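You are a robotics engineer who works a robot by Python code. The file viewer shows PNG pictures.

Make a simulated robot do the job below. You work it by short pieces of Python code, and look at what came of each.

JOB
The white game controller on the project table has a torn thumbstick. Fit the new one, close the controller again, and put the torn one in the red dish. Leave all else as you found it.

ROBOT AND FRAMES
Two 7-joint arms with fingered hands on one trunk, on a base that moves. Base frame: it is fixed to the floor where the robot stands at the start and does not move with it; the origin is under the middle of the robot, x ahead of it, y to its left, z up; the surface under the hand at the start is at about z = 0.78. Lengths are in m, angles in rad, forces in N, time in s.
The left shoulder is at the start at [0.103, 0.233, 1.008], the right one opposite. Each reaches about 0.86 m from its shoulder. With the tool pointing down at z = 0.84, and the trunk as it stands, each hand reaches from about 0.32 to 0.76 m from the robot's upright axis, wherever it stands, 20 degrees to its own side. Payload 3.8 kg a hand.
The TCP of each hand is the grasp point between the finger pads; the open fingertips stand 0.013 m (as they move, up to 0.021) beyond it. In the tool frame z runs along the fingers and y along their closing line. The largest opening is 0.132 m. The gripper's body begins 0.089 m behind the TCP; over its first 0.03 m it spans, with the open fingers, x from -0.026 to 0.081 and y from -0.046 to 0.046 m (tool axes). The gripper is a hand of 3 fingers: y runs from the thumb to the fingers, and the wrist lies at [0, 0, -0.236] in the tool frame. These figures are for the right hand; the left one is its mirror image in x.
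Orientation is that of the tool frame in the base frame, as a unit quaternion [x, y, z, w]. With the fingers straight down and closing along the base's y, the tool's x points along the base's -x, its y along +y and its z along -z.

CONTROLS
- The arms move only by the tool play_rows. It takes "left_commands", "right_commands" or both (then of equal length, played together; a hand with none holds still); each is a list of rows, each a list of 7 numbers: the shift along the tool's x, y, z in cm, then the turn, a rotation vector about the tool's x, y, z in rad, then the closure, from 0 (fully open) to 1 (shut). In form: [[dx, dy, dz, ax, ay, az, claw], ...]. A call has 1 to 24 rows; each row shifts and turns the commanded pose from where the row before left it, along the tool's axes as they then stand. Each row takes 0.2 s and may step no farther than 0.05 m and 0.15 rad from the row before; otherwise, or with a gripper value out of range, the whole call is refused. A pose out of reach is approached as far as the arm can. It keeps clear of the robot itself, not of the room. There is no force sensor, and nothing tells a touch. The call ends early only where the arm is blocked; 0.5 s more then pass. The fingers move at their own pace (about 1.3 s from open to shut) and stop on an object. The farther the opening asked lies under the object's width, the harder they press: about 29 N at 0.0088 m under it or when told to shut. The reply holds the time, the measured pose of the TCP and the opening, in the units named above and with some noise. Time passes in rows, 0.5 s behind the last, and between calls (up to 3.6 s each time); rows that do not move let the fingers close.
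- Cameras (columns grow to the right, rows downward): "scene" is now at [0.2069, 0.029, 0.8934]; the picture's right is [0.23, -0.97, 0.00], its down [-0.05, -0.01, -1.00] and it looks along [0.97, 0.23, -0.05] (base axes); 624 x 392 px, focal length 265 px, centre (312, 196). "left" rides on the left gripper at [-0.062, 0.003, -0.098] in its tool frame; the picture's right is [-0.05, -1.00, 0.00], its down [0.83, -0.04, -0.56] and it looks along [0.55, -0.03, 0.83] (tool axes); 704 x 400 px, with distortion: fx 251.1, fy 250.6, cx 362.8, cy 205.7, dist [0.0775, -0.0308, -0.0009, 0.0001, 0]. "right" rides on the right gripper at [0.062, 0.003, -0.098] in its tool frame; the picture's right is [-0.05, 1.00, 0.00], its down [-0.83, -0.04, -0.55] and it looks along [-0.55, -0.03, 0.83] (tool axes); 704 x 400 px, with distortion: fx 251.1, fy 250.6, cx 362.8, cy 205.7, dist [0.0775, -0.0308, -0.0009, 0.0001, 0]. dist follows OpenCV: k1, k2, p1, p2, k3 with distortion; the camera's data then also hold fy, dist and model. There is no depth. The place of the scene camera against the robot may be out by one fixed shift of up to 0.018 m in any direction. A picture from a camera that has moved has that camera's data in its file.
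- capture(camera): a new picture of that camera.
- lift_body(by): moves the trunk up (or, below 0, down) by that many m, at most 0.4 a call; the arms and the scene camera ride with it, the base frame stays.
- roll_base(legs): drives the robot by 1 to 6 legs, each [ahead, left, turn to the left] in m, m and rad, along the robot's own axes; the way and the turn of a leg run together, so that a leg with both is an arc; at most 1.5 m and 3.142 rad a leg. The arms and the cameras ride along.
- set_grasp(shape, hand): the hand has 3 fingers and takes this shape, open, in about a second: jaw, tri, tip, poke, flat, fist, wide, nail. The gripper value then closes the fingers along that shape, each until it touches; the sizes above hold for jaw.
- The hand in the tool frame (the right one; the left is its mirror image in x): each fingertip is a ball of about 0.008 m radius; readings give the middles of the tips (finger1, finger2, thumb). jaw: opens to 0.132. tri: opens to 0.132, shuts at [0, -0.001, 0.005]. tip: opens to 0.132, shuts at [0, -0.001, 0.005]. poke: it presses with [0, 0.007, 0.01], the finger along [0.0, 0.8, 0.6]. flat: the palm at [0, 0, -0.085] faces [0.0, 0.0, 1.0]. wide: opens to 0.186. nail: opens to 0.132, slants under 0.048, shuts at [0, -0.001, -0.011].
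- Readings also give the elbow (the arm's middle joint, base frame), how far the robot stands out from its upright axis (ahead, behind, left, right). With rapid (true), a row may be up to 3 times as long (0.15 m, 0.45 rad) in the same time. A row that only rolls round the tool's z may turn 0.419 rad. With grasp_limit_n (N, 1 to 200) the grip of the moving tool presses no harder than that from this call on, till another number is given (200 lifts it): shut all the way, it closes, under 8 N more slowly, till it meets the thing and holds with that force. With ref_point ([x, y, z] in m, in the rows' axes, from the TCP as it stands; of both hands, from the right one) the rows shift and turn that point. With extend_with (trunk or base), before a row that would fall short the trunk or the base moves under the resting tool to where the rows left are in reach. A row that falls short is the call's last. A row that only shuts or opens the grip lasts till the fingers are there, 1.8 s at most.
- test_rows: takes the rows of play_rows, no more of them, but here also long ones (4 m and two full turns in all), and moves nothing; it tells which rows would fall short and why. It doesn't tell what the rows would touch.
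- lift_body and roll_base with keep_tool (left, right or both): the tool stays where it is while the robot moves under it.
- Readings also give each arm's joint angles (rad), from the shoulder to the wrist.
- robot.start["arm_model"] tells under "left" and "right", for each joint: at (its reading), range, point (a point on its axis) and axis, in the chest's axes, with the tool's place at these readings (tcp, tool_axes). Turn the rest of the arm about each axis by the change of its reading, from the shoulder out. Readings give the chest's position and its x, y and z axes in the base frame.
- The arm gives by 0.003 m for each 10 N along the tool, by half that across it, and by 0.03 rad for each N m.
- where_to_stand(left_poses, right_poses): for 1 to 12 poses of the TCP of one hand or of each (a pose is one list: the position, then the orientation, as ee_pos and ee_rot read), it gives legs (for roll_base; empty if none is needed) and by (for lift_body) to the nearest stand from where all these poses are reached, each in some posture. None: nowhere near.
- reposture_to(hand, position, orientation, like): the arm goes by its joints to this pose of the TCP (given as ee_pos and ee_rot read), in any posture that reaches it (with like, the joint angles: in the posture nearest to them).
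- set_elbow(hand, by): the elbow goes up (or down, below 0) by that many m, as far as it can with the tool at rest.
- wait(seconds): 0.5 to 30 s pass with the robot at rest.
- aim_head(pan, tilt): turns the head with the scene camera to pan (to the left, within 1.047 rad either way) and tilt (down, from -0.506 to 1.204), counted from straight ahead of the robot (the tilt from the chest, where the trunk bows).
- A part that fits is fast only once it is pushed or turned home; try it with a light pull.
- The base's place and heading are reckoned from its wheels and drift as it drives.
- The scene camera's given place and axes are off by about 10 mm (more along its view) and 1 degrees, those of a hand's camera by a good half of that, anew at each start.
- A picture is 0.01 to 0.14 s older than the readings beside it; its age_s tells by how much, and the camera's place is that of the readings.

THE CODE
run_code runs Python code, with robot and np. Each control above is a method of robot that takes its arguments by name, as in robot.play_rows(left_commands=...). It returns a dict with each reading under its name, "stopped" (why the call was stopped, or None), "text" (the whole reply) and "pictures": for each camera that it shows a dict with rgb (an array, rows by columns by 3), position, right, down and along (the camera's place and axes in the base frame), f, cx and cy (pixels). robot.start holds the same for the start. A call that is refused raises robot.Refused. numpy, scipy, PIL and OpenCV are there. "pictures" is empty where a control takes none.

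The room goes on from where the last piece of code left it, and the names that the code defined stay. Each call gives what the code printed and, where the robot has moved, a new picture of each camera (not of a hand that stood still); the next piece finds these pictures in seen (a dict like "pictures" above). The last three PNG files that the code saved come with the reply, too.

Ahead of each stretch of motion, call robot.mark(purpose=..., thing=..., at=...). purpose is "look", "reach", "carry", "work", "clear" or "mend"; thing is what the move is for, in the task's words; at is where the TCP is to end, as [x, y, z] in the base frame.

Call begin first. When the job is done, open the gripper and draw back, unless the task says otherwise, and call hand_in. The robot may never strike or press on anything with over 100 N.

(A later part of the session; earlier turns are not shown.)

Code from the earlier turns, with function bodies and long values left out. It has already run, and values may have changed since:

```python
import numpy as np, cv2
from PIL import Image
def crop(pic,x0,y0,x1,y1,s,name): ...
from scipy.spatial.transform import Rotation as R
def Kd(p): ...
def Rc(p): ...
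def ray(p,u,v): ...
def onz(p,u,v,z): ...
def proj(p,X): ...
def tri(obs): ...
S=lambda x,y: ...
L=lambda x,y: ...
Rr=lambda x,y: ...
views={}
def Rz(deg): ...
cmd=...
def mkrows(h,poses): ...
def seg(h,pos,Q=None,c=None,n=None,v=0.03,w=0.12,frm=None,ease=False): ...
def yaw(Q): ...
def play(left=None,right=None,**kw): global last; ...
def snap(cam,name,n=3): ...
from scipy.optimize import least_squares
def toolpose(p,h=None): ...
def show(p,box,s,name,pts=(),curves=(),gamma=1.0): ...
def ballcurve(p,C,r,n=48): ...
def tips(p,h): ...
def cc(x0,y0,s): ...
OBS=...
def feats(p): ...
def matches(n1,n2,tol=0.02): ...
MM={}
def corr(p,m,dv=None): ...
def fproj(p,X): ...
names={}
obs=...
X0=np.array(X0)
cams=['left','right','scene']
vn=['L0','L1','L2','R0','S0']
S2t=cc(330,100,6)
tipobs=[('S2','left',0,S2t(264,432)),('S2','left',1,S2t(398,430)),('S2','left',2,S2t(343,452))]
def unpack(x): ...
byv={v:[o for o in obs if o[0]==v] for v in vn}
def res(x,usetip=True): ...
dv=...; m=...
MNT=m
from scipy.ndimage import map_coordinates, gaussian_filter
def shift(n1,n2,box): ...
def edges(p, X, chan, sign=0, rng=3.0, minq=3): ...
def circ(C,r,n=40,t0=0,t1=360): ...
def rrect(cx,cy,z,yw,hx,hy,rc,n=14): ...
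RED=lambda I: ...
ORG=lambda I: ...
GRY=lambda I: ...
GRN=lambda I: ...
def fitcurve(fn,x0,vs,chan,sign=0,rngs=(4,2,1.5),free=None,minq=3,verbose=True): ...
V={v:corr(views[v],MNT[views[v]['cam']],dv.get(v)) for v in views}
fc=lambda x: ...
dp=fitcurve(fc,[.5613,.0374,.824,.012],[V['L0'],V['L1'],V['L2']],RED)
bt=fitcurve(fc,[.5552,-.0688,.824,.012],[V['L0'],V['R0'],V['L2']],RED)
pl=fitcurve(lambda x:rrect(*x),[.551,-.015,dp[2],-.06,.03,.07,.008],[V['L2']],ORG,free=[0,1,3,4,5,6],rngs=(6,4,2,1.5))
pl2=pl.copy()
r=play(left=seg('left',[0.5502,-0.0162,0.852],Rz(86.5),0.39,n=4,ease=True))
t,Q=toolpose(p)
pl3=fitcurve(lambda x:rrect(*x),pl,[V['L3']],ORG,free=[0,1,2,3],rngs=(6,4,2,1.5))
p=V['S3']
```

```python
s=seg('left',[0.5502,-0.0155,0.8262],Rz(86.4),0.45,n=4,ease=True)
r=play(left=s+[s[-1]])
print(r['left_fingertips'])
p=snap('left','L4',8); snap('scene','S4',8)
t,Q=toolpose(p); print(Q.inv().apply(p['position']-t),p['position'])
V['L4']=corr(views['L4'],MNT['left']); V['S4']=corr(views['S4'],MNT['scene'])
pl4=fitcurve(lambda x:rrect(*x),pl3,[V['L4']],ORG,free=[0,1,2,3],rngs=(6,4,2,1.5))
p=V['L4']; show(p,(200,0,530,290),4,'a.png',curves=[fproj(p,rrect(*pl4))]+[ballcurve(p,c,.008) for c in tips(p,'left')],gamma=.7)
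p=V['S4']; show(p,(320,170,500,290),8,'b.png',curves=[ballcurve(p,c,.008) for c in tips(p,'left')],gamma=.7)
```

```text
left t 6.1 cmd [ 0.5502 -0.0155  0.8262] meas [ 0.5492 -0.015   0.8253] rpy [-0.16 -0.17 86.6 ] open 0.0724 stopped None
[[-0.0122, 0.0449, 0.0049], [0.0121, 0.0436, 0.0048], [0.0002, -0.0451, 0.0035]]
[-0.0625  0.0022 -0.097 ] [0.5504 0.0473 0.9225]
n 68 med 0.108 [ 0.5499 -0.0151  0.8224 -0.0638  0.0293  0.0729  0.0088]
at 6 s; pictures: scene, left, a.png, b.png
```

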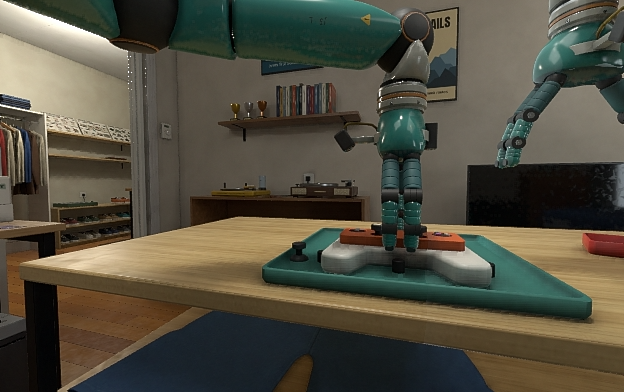

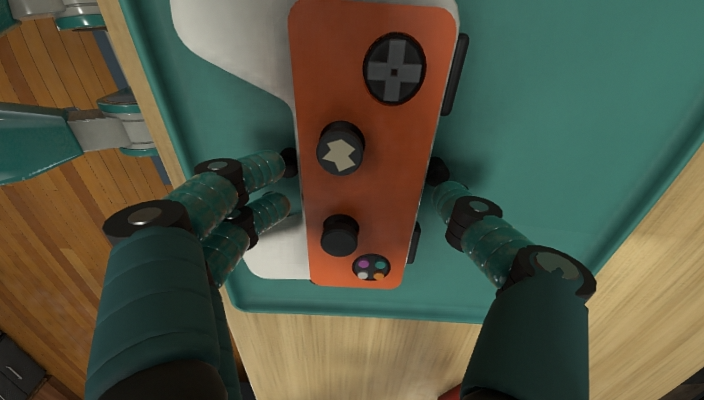

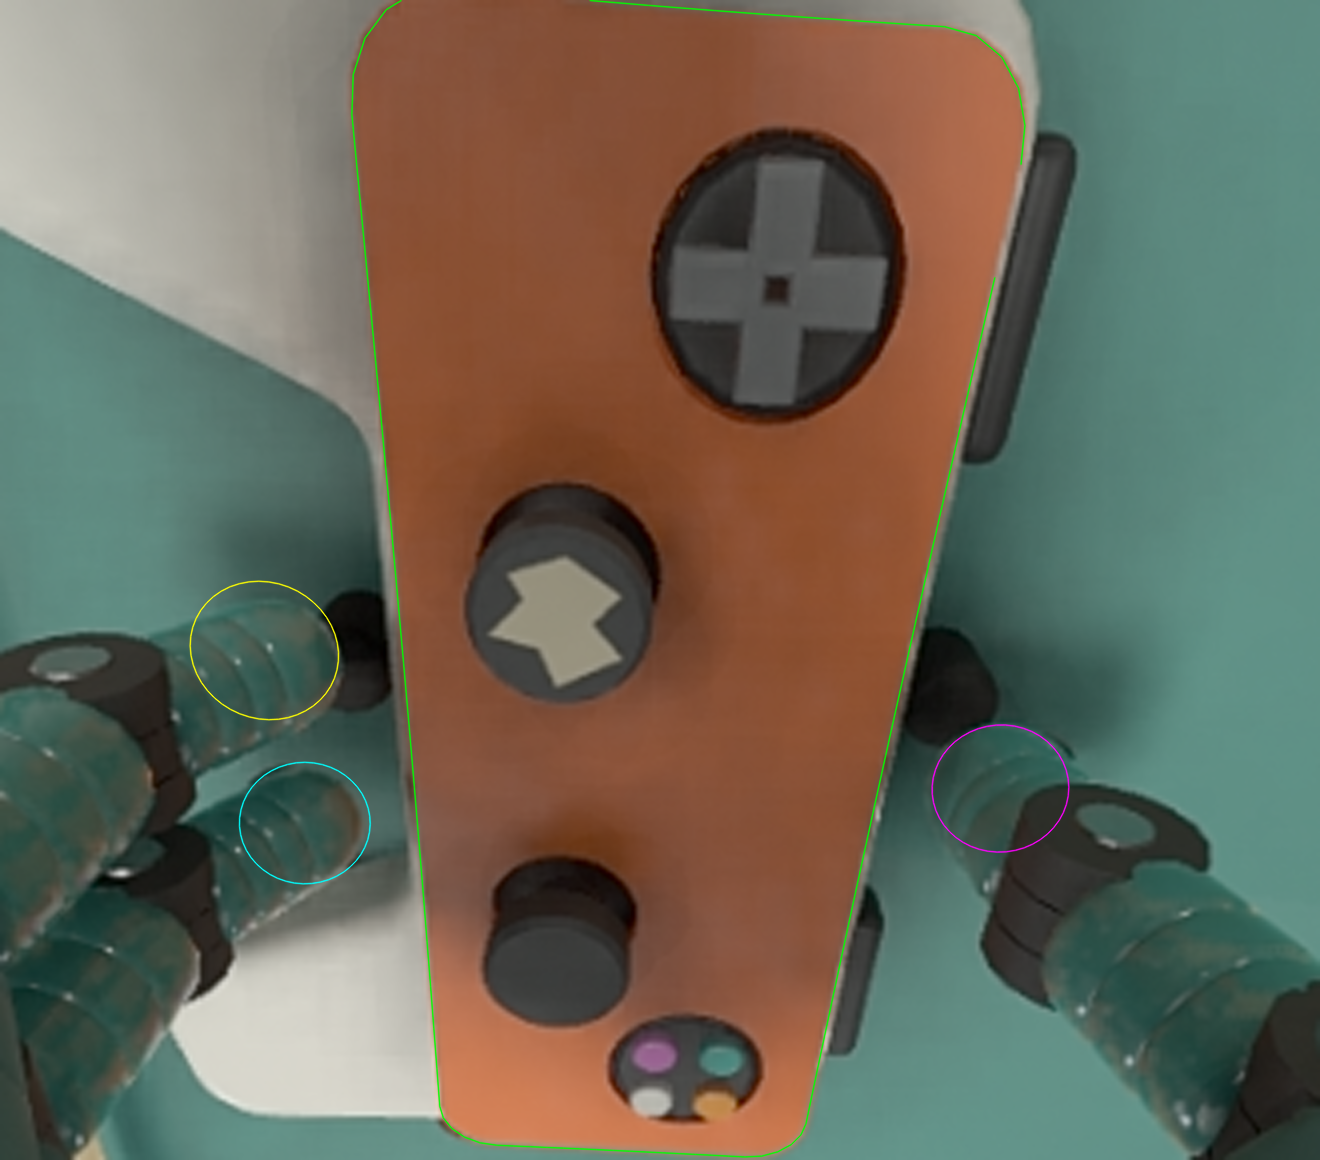

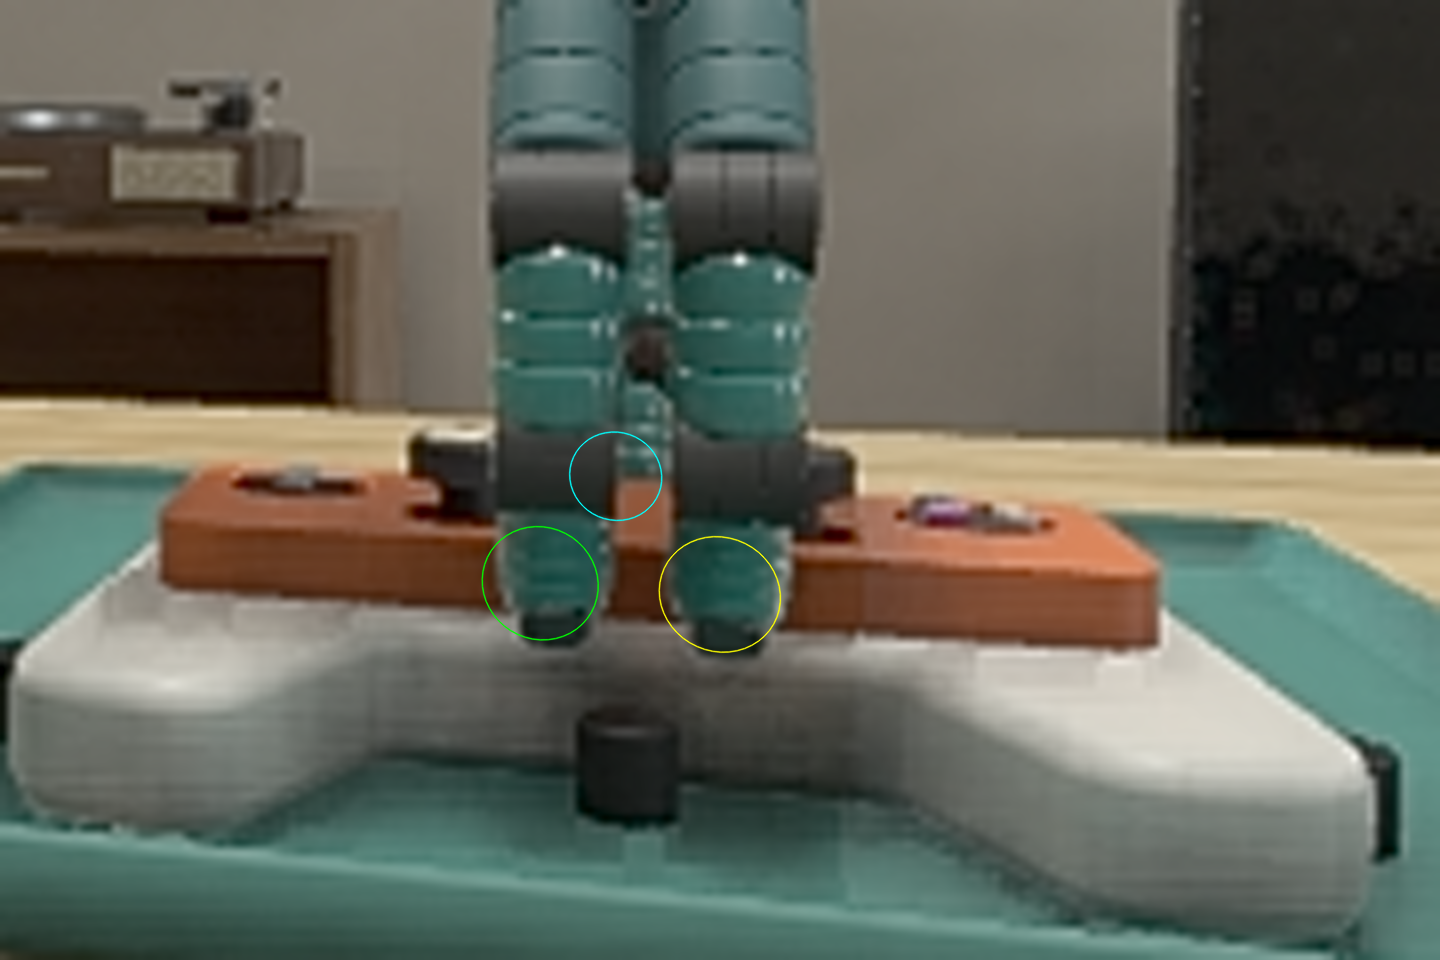

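```python
s=seg('left',cmd['left']['p'],None,1.0,n=1)
r=play(left=s+s,grasp_limit_n=18)
print(r['text'])
p=snap('left','L5',8); snap('scene','S5',8)
V['L5']=corr(views['L5'],MNT['left']); V['S5']=corr(views['S5'],MNT['scene'])
pl5=fitcurve(lambda x:rrect(*x),pl4,[V['L5']],ORG,free=[0,1,2,3],rngs=(4,2,1.5))
print(shift('L4','L5',(360,30,430,110)),shift('L4','L5',(350,250,395,285)),shift('L4','L5',(240,290,400,330)))
p=V['L5']; show(p,(200,0,530,290),4,'a.png',curves=[ballcurve(p,c,.008) for c in tips(p,'left')],gamma=.7)
p=V['S5']; show(p,(320,170,500,290),8,'b.png',gamma=.7)
```

```text
left t 7.6 cmd [ 0.5502 -0.0155  0.8262] meas [ 0.5492 -0.0151  0.8253] rpy [ 0.   -0.16 86.6 ] open 0.053 stopped None
time: 7.6
left_ee_pos: [0.5492, -0.0151, 0.8253]
left_ee_rot: [-0.686, 0.728, 0.001, 0.001]
left_opening: 0.053
left_shape: jaw
left_fingertips: [[-0.0119, 0.0342, 0.0052], [0.0118, 0.0343, 0.0061], [-0.0001, -0.0361, 0.0039]]
left_joint angles: [2.258, 0.653, -1.452, 1.388, -1.375, 1.524, 1.159]
left_elbow: [0.4194, 0.254, 1.0728]
right_ee_pos: [0.5907, -0.2266, 0.923]
right_ee_rot: [0.0, 1.0, 0.0, 0.001]
right_opening: 0.1316
right_shape: jaw
right_fingertips: [[0.0118, 0.0742, 0.0046], [-0.0122, 0.0743, 0.0048], [-0.0004, -0.0752, 0.0032]]
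right_joint angles: [1.967, 1.063, -0.834, 1.408, -1.599, 1.998, 2.365]
right_elbow: [0.3773, -0.401, 1.0372]
left joints allow a turn about the tool's z of: [4.189, -1.92]
trunk travel left (down, up): [-0.306, 0.176]
robot x, y, heading: [-0.0013, -0.0004, -0.0]
stands out: [0.642, 0.288, 0.319, 0.476]
chest position: [0.0539, -0.0011, 1.007]
chest axes: [[0.8465, 0.0, -0.5323], [0.0, 1.0, 0.0], [0.5323, 0.0, 0.8465]]
head pan, tilt: [0.236, 0.049]
n 66 med 0.184 [ 0.5497 -0.0153  0.824  -0.0638  0.0293  0.0729  0.0088]
(array([-0.25,  0.83]), 0.98) (array([-0.4 ,  2.06]), 0.988) (array([-0.45,  1.57]), 0.997)
at 8 s; pictures: scene, left, a.png, b.png
```

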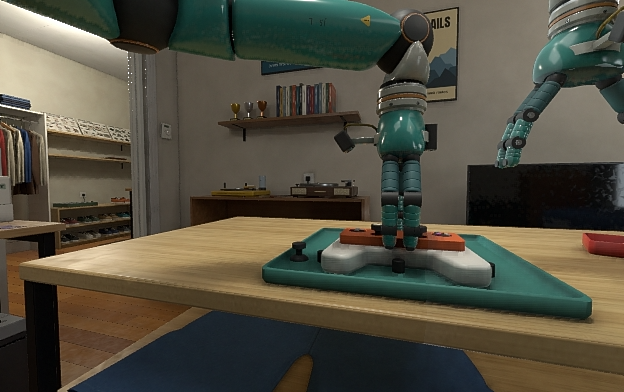

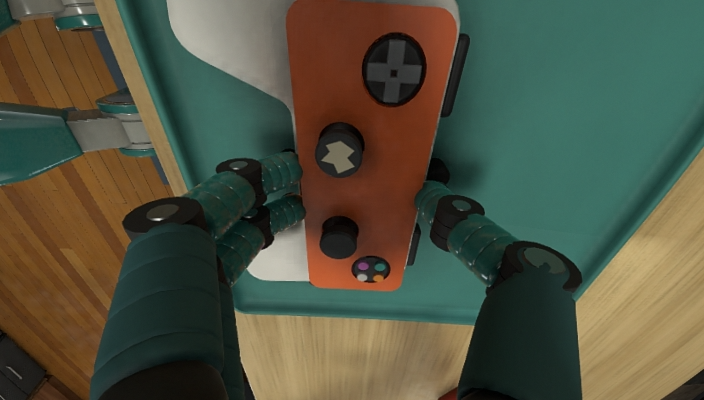

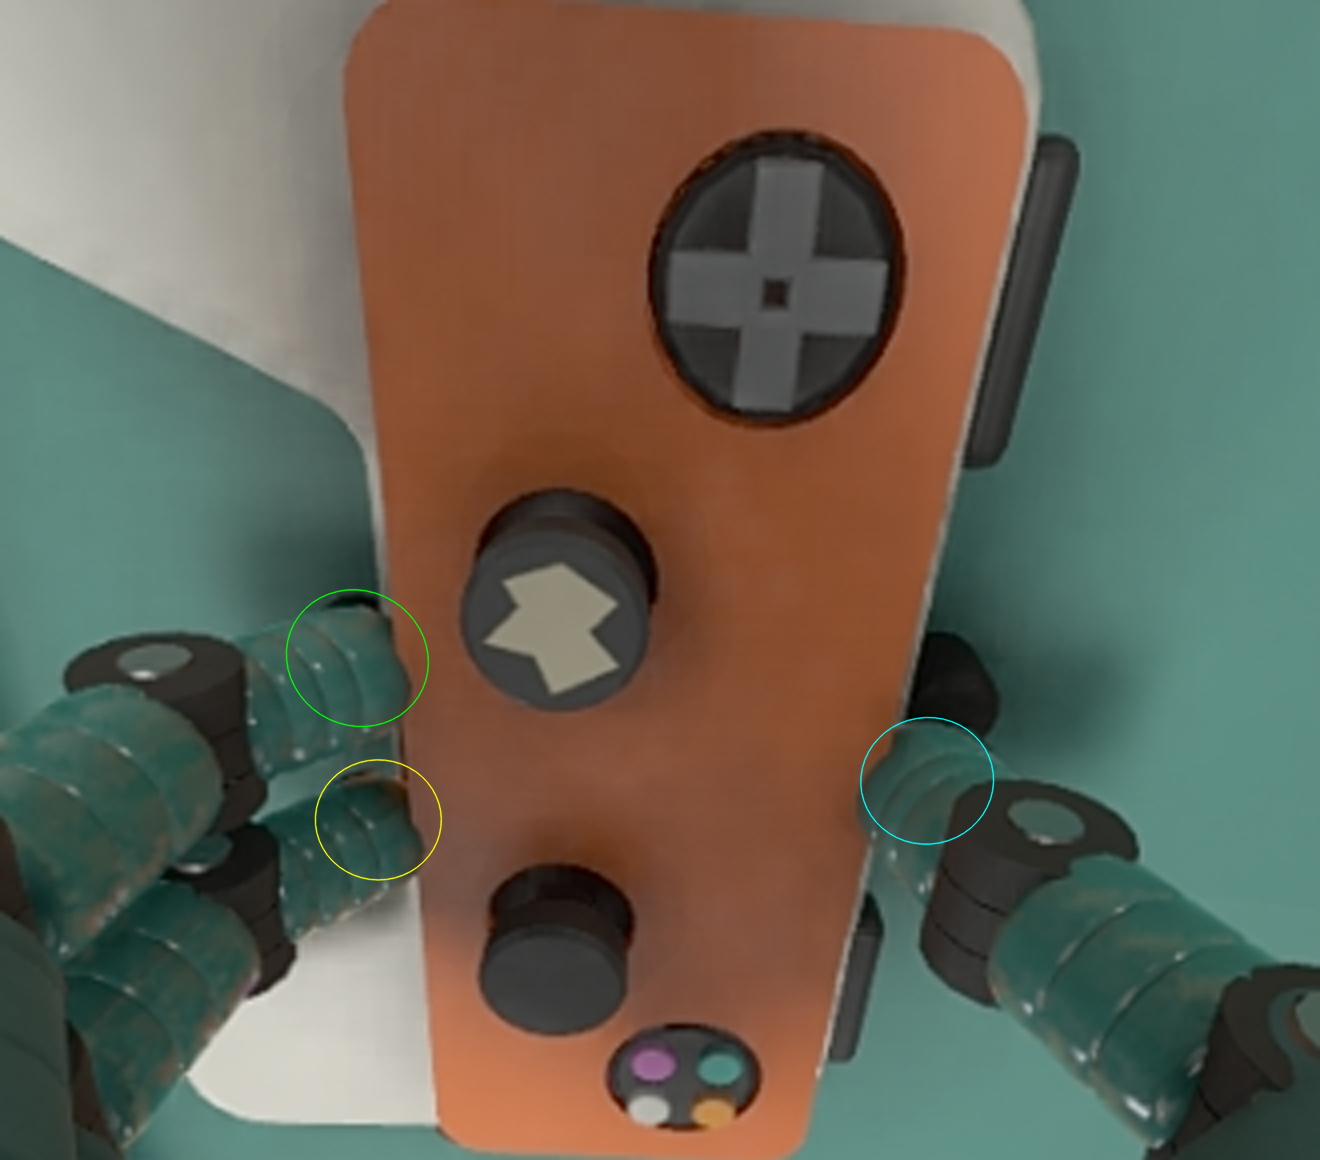

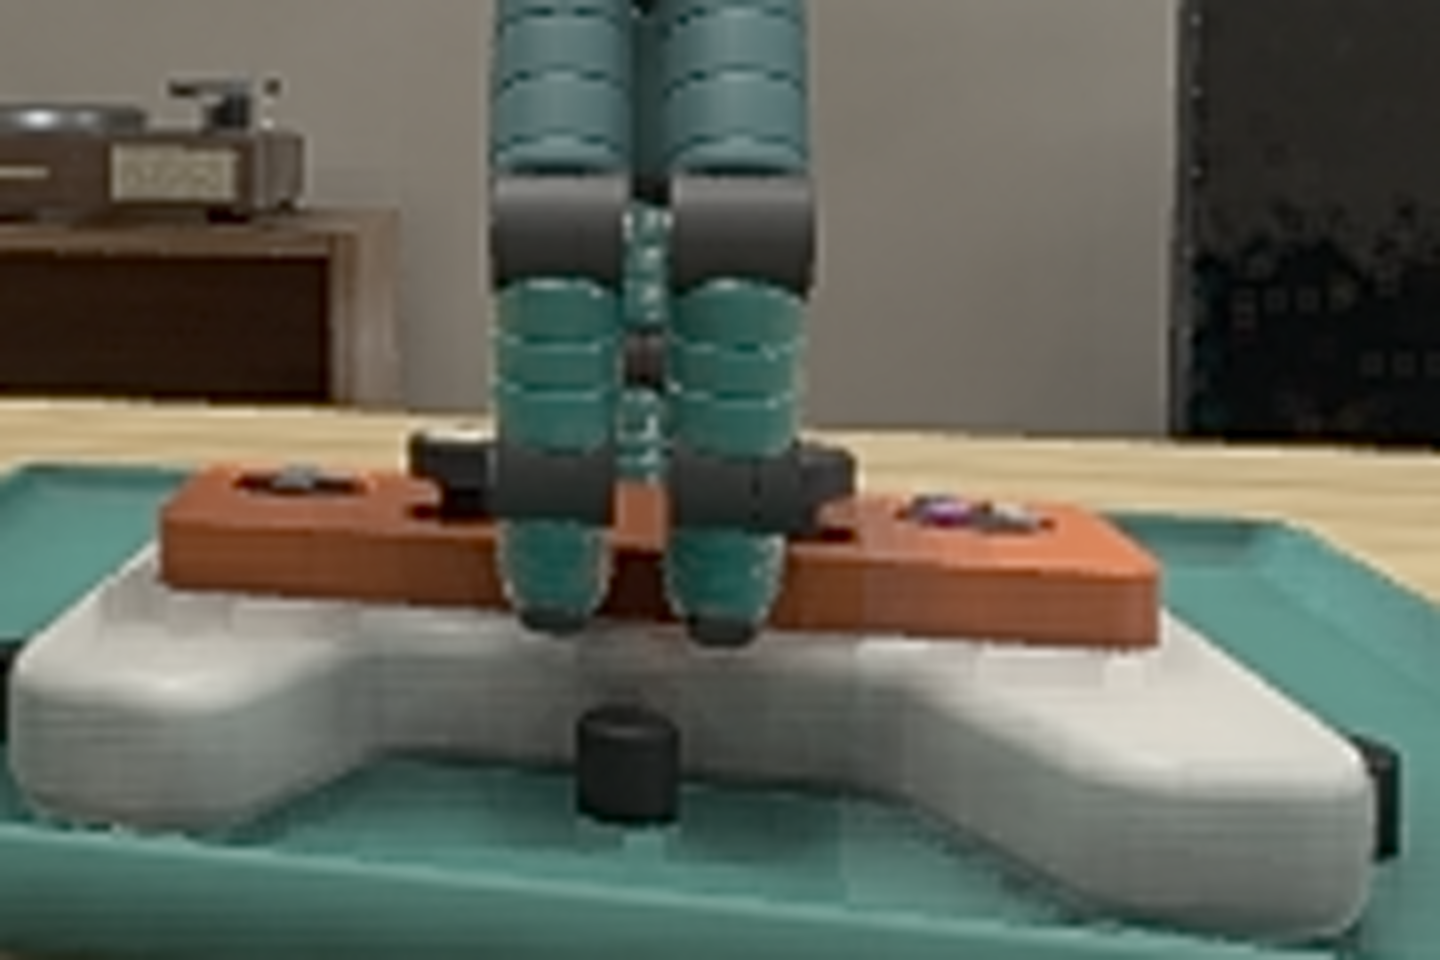

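```python
PLATE_POSE=(cmd['left']['p'].copy(),cmd['left']['R'])
robot.mark(purpose='work',thing="the controller's faceplate",at=[0.5494,-0.0156,0.865])
s=seg('left',PLATE_POSE[0]+[0,0,0.007],n=4)
r=play(left=s+[s[-1]])
print(r['left_fingertips'])
p=snap('left','L6',8); snap('scene','S6',8)
V['L6']=corr(views['L6'],MNT['left']); V['S6']=corr(views['S6'],MNT['scene'])
pl6=fitcurve(lambda x:rrect(*x),pl5+[0,0,.006,0,0,0,0],[V['L6']],ORG,free=[0,1,2,3],rngs=(6,4,2,1.5))
print('body',shift('S5','S6',(320,250,375,280)),shift('S5','S6',(440,255,490,285)),'plate',shift('S5','S6',(425,228,470,250)))
p=V['L6']; show(p,(200,0,530,300),4,'a.png',gamma=.7)
p=V['S6']; show(p,(320,170,500,290),8,'b.png',gamma=.7)
```

```text
left t 8.9 cmd [ 0.5502 -0.0155  0.8332] meas [ 0.5498 -0.0144  0.8335] rpy [-0.08 -0.08 86.6 ] open 0.0532 stopped None
[[-0.0122, 0.0351, 0.0058], [0.012, 0.034, 0.0055], [0.0002, -0.0358, 0.004]]
n 64 med 0.105 [ 0.5489 -0.0156  0.8327 -0.0612  0.0293  0.0729  0.0088]
body (array([-0.78, -0.96]), 0.789) (array([ 0.54, -6.33]), 0.972) plate (array([-0.13, -5.31]), 0.618)
at 9 s; pictures: scene, left, a.png, b.png
```

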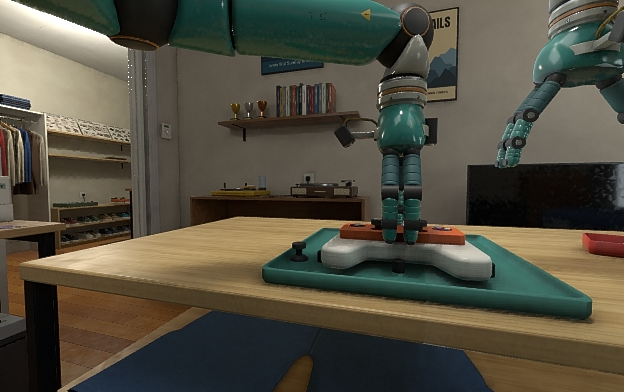

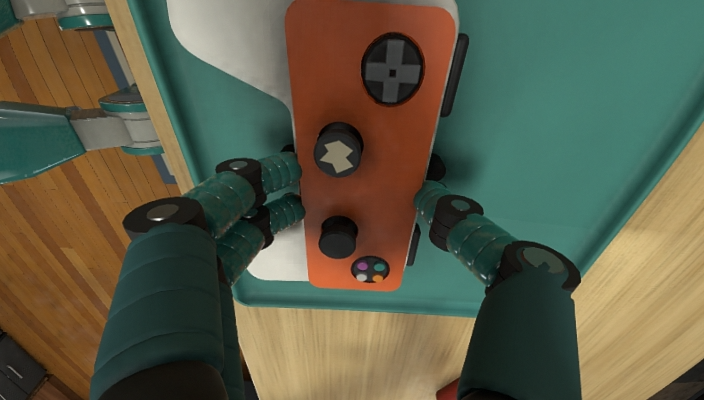

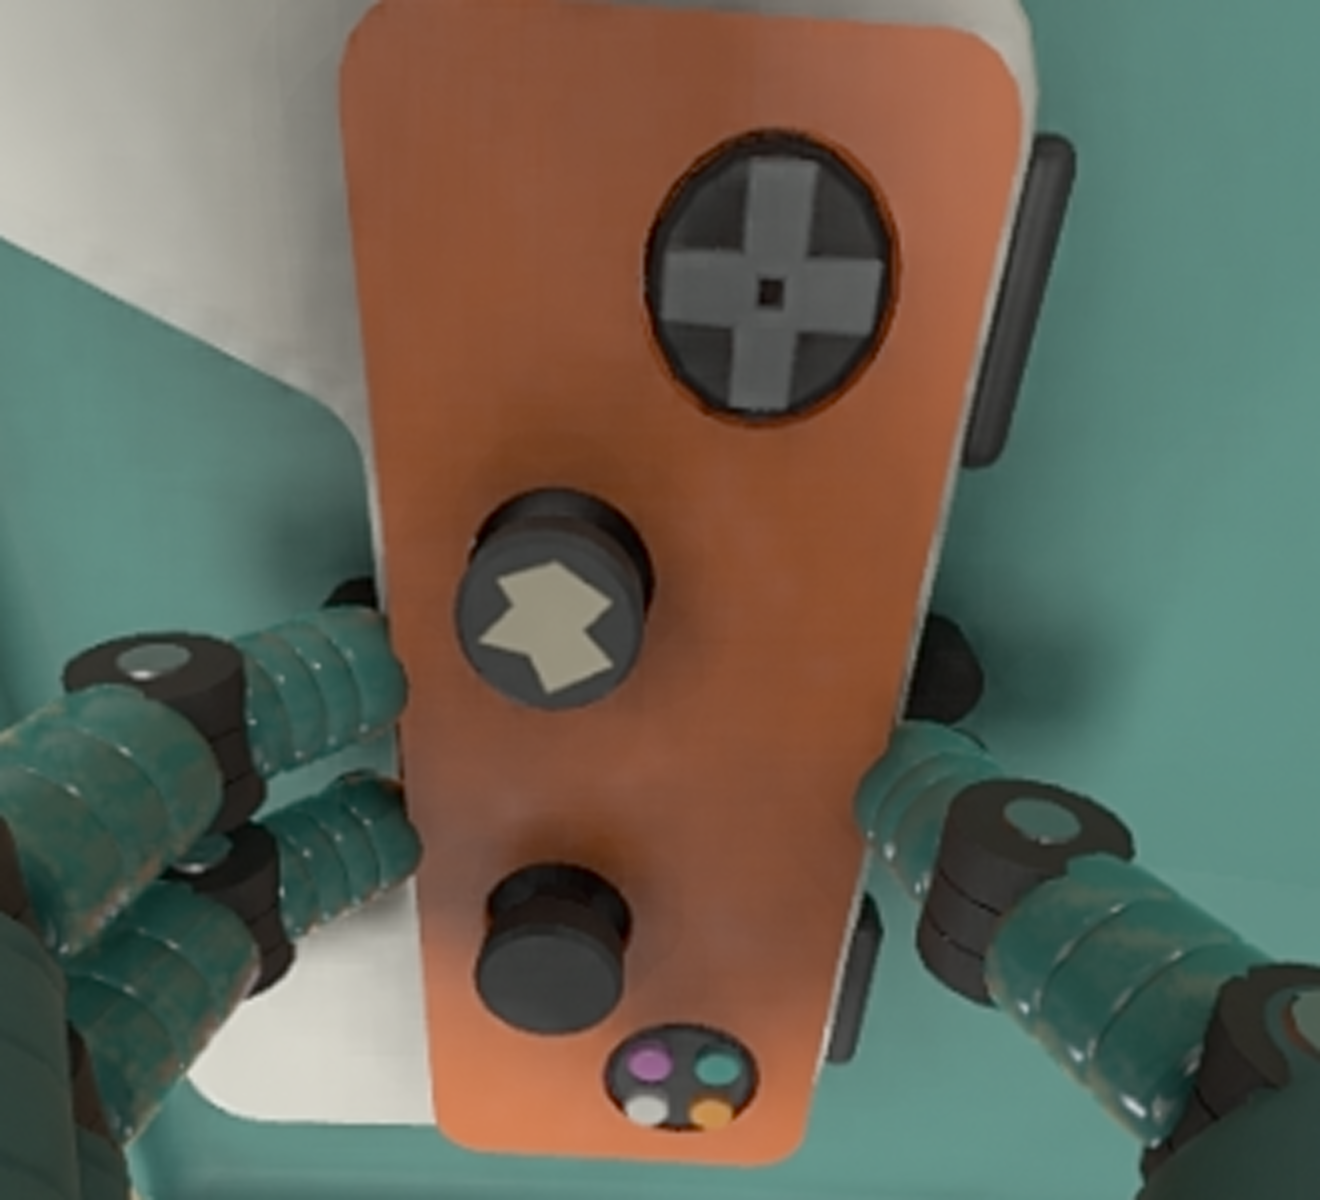

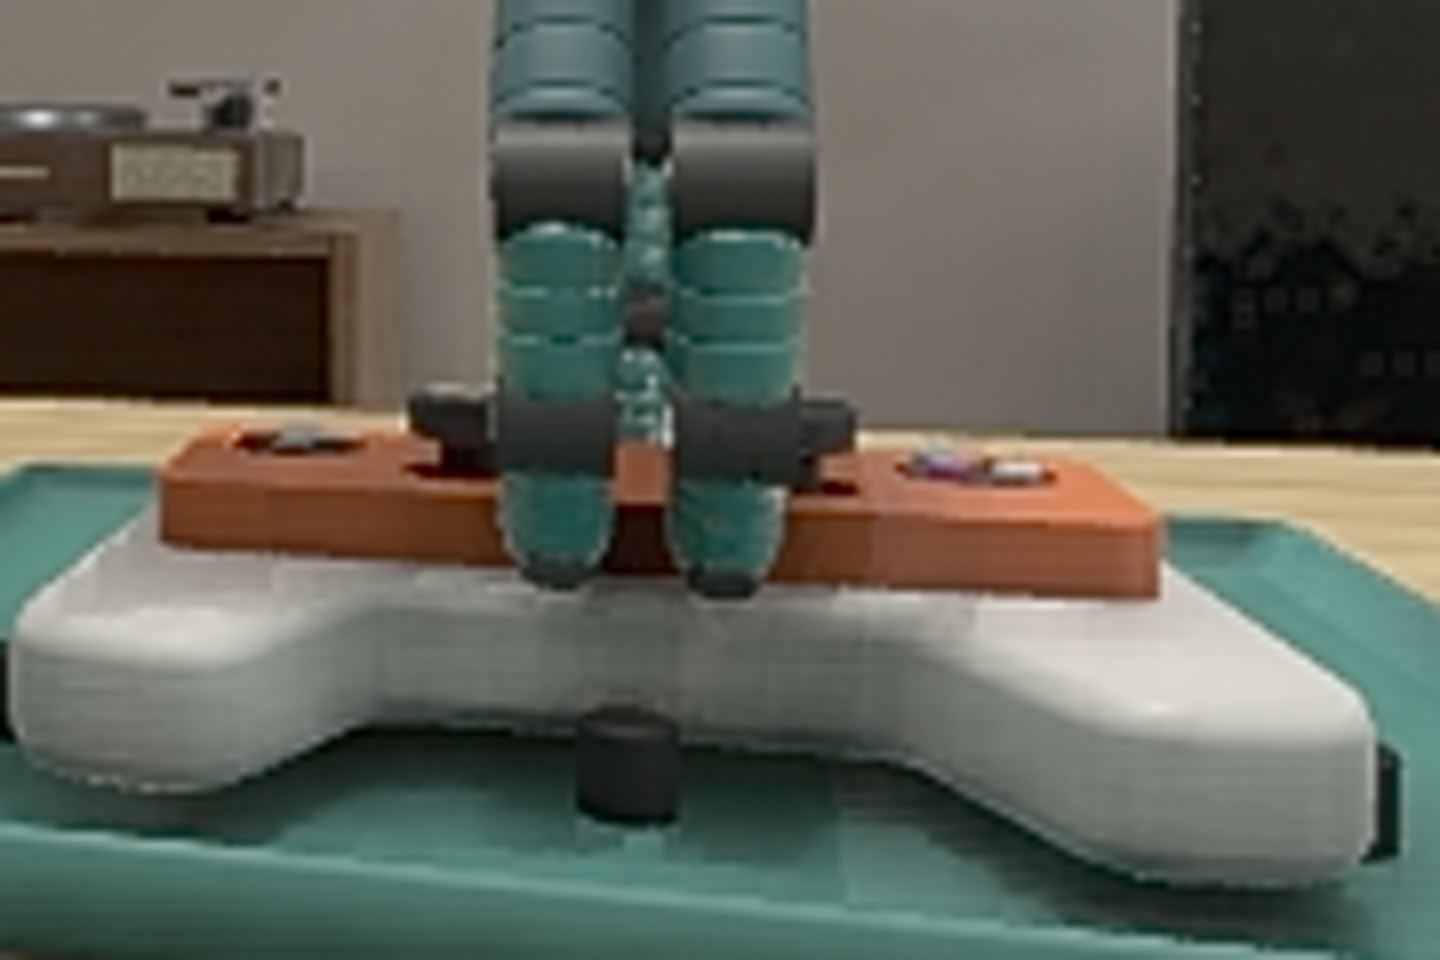

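```python
C0=np.array([0.5492,-0.0154,0.0]); YW=-0.062
def B(u,v,z): return C0+np.array([np.cos(YW)*u-np.sin(YW)*v,np.sin(YW)*u+np.cos(YW)*v,z])
def toB(X):
    d=np.array(X)-C0; return np.array([np.cos(YW)*d[0]+np.sin(YW)*d[1],-np.sin(YW)*d[0]+np.cos(YW)*d[1],d[2]])
def ortho(p,z,ur=(-.11,.06),vr=(-.14,.16),res=.00025,name=None,grid=.01,gamma=.7,origin=None):
    us=np.arange(ur[1],ur[0],-res); vs=np.arange(vr[1],vr[0],-res); U,W=np.meshgrid(us,vs,indexing='ij')
    X=C0+np.stack([np.cos(YW)*U-np.sin(YW)*W,np.sin(YW)*U+np.cos(YW)*W,0*U+z],-1)
    uv=fproj(p,X.reshape(-1,3)).reshape(*U.shape,2).astype(np.float32)
    im=cv2.remap((np.clip(p['rgb']/255,0,1)**gamma*255).astype(np.float32),uv[...,0],uv[...,1],cv2.INTER_CUBIC).clip(0,255).astype(np.uint8).copy()
    if grid:
        for u in np.arange(np.ceil(ur[0]/grid)*grid,ur[1],grid):
            for v in np.arange(np.ceil(vr[0]/grid)*grid,vr[1],grid):
                cv2.circle(im,(int(round((vr[1]-v)/res)),int(round((ur[1]-u)/res))),1,(255,255,0),-1)
            cv2.putText(im,'%d'%round(u*1000),(0,int((ur[1]-u)/res)+4),0,.4,(255,255,255))
        for v in np.arange(np.ceil(vr[0]/grid)*grid,vr[1],grid): cv2.putText(im,'%d'%round(v*1000),(int((vr[1]-v)/res)-12,12),0,.35,(255,255,255))
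    if name: Image.fromarray(im).save(name)
    return im
ortho(V['L2'],.812,name='a.png'); ortho(V['L0'],.812,name='b.png')
ortho(V['L1'],.785,ur=(-.13,.22),vr=(-.2,.2),res=.0004,grid=.02,name='c.png')
```

```text
at 9 s; pictures: a.png, b.png, c.png
```

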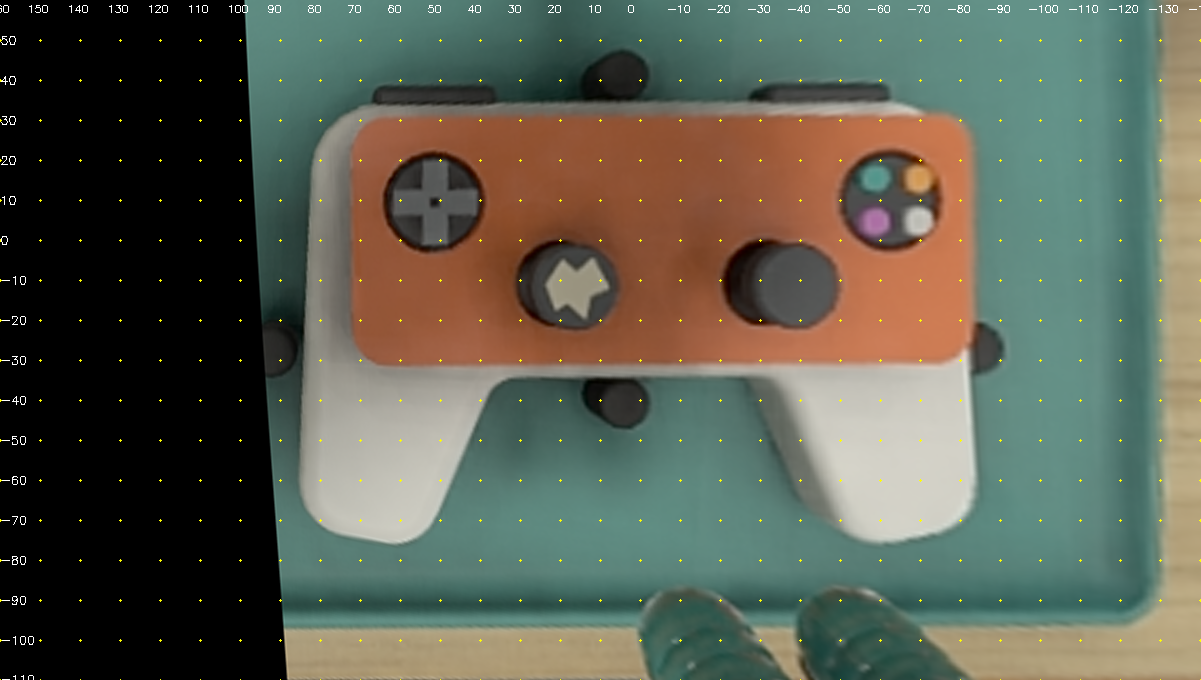

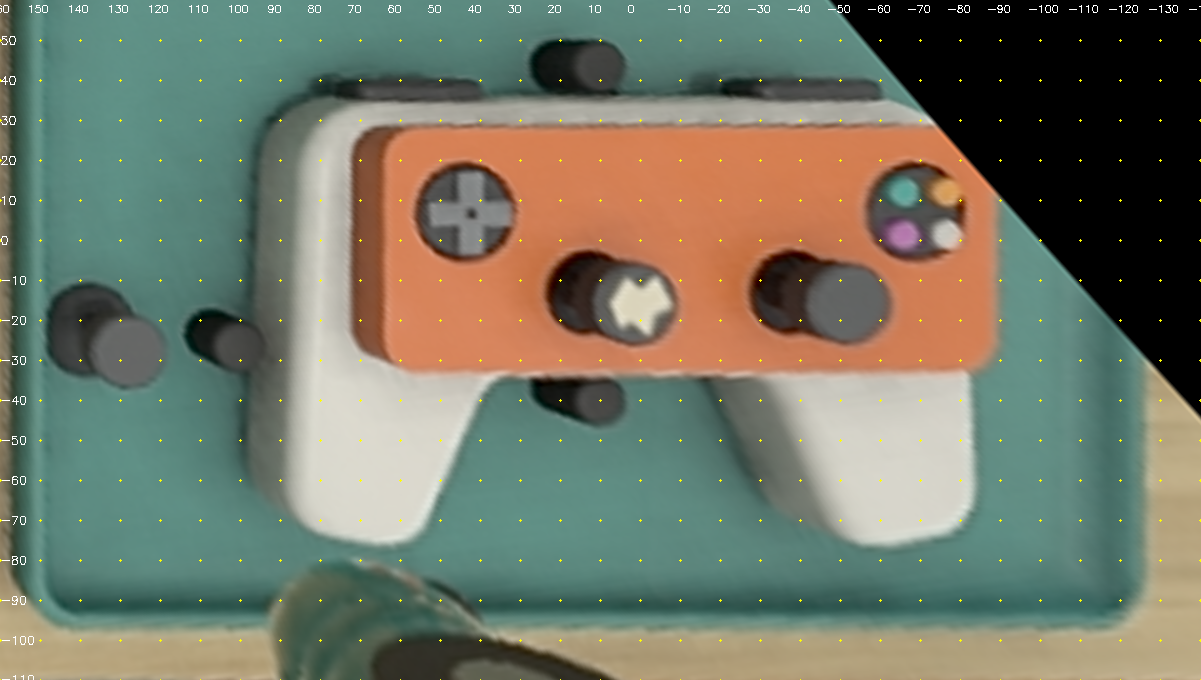

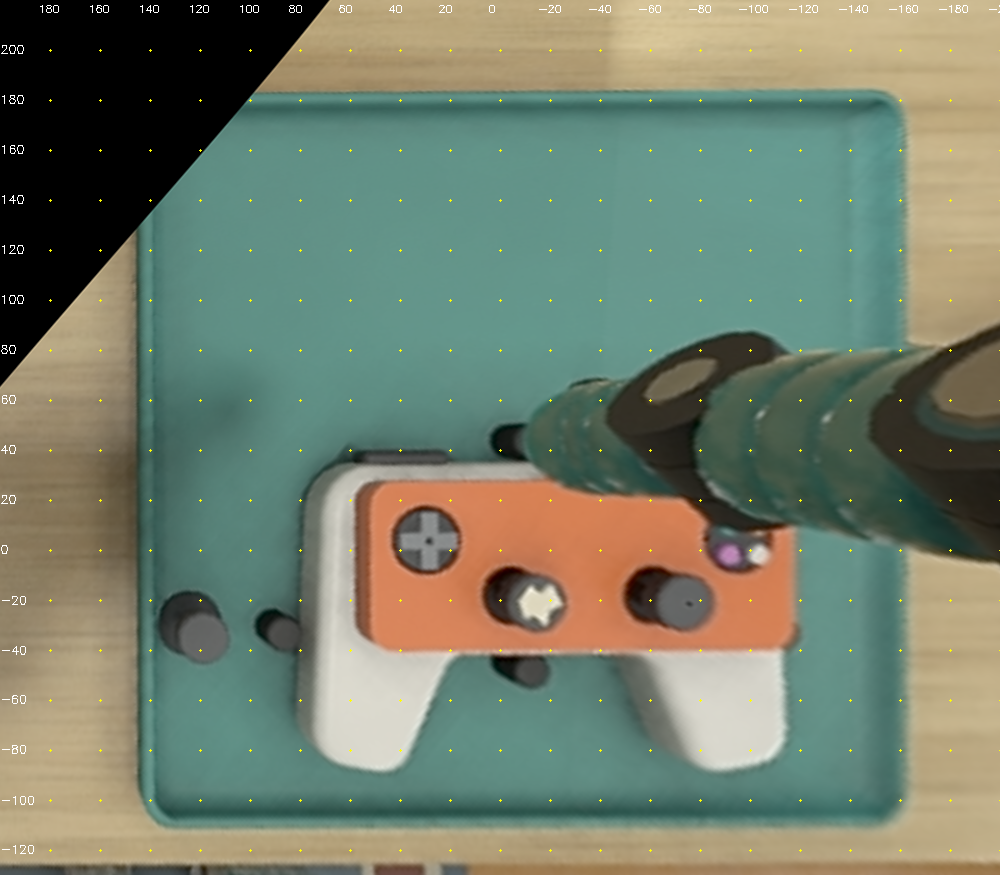

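```python
def lean(yawdeg,ax,ay): return R.from_euler('z',np.degrees(YW),degrees=True)*R.from_rotvec(np.radians([ax,ay,0]))*Rz(yawdeg)
QH=lean(0,30,-10); print(QH.as_matrix())
ballH=B(-0.056,-0.061,0.8205); TH=ballH-QH.apply([0,-0.009,0.004]); print(TH)
for t in ([0.012,.008,.005],[-0.012,.008,.005],[0,0,-.09],[0,0,-.236]): print(toB(TH+QH.apply(t)))
s=seg('right',TH+[-0.003,-0.012,0.03],QH,1.0,n=9,ease=True)
s2=seg('right',TH+[0,0,-.007],QH,1.0,n=4,frm=s[-1])
print(robot.test_rows(right_commands=mkrows('right',s+s2))['text'])
```

```text
[[-0.9805  0.0092  0.1963]
 [ 0.1055  0.8675  0.4862]
 [-0.1658  0.4974 -0.8515]]
[ 0.4888 -0.067   0.8284]
[-0.0684 -0.0452  0.8261]
[-0.0448 -0.0463  0.8301]
[-0.072 -0.1    0.905]
[-0.0962 -0.1726  1.0293]
every row is in reach
right fingertips at the last pose, as now bent (base frame): [[0.479, 0.002, 0.851], [0.502, -0.001, 0.855], [0.489, -0.129, 0.78]]
at 9 s; pictures: scene
```

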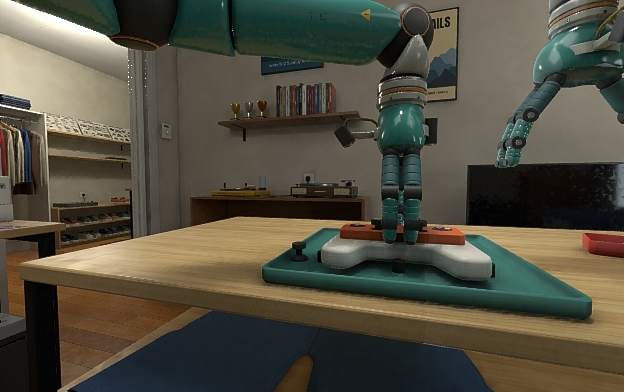

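```python
robot.mark(purpose='reach',thing="the controller's body, to hold it down",at=[float(x) for x in TH])
s=seg('right',TH+[-0.003,-0.010,0.026],QH,1.0,n=9,ease=True)
s=[(p_,Q_,min(1.0,(i+1)/6)) for i,(p_,Q_,c_) in enumerate(s)]
r=play(left=seg('left',PLATE_POSE[0],n=4),right=s+[s[-1]])
print(r['right_fingertips'],r['right_joint angles'])
for c_,n_ in (('left','L7'),('right','R7'),('scene','S7')): snap(c_,n_,8); V[n_]=corr(views[n_],MNT[c_])
pl7=fitcurve(lambda x:rrect(*x),pl5,[V['L7']],ORG,free=[0,1,2,3],rngs=(4,2,1.5))
p=V['R7']; show(p,(230,60,600,330),4,'a.png',gamma=.7,curves=[ballcurve(p,c,.008) for c in tips(p,'right')]+[fproj(p,rrect(*pl7))],pts=fproj(p,ballH-[0,0,.008]))
p=V['S7']; show(p,(340,120,560,300),6,'b.png',gamma=.7,curves=[ballcurve(p,c,.008) for c in tips(p,'right')],pts=fproj(p,ballH-[0,0,.008]))
```

```text
left t 11.4 cmd [ 0.5502 -0.0155  0.8262] meas [ 0.551  -0.0154  0.8262] rpy [ 0.32  0.01 86.68] open 0.0528 stopped None
right t 11.4 cmd [ 0.4858 -0.077   0.8544] meas [ 0.4859 -0.0775  0.8543] rpy [30.44 -9.47 -5.92] open 0.0565 stopped None
[[0.0117, 0.033, 0.0057], [-0.0116, 0.033, 0.005], [0.0003, -0.0416, 0.0041]] [1.642, 1.234, -0.773, 2.154, -1.564, 1.26, 2.925]
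n 65 med 0.105 [ 0.5486 -0.016   0.825  -0.0604  0.0293  0.0729  0.0088]
at 13 s; pictures: scene, right, left, a.png, b.png
```

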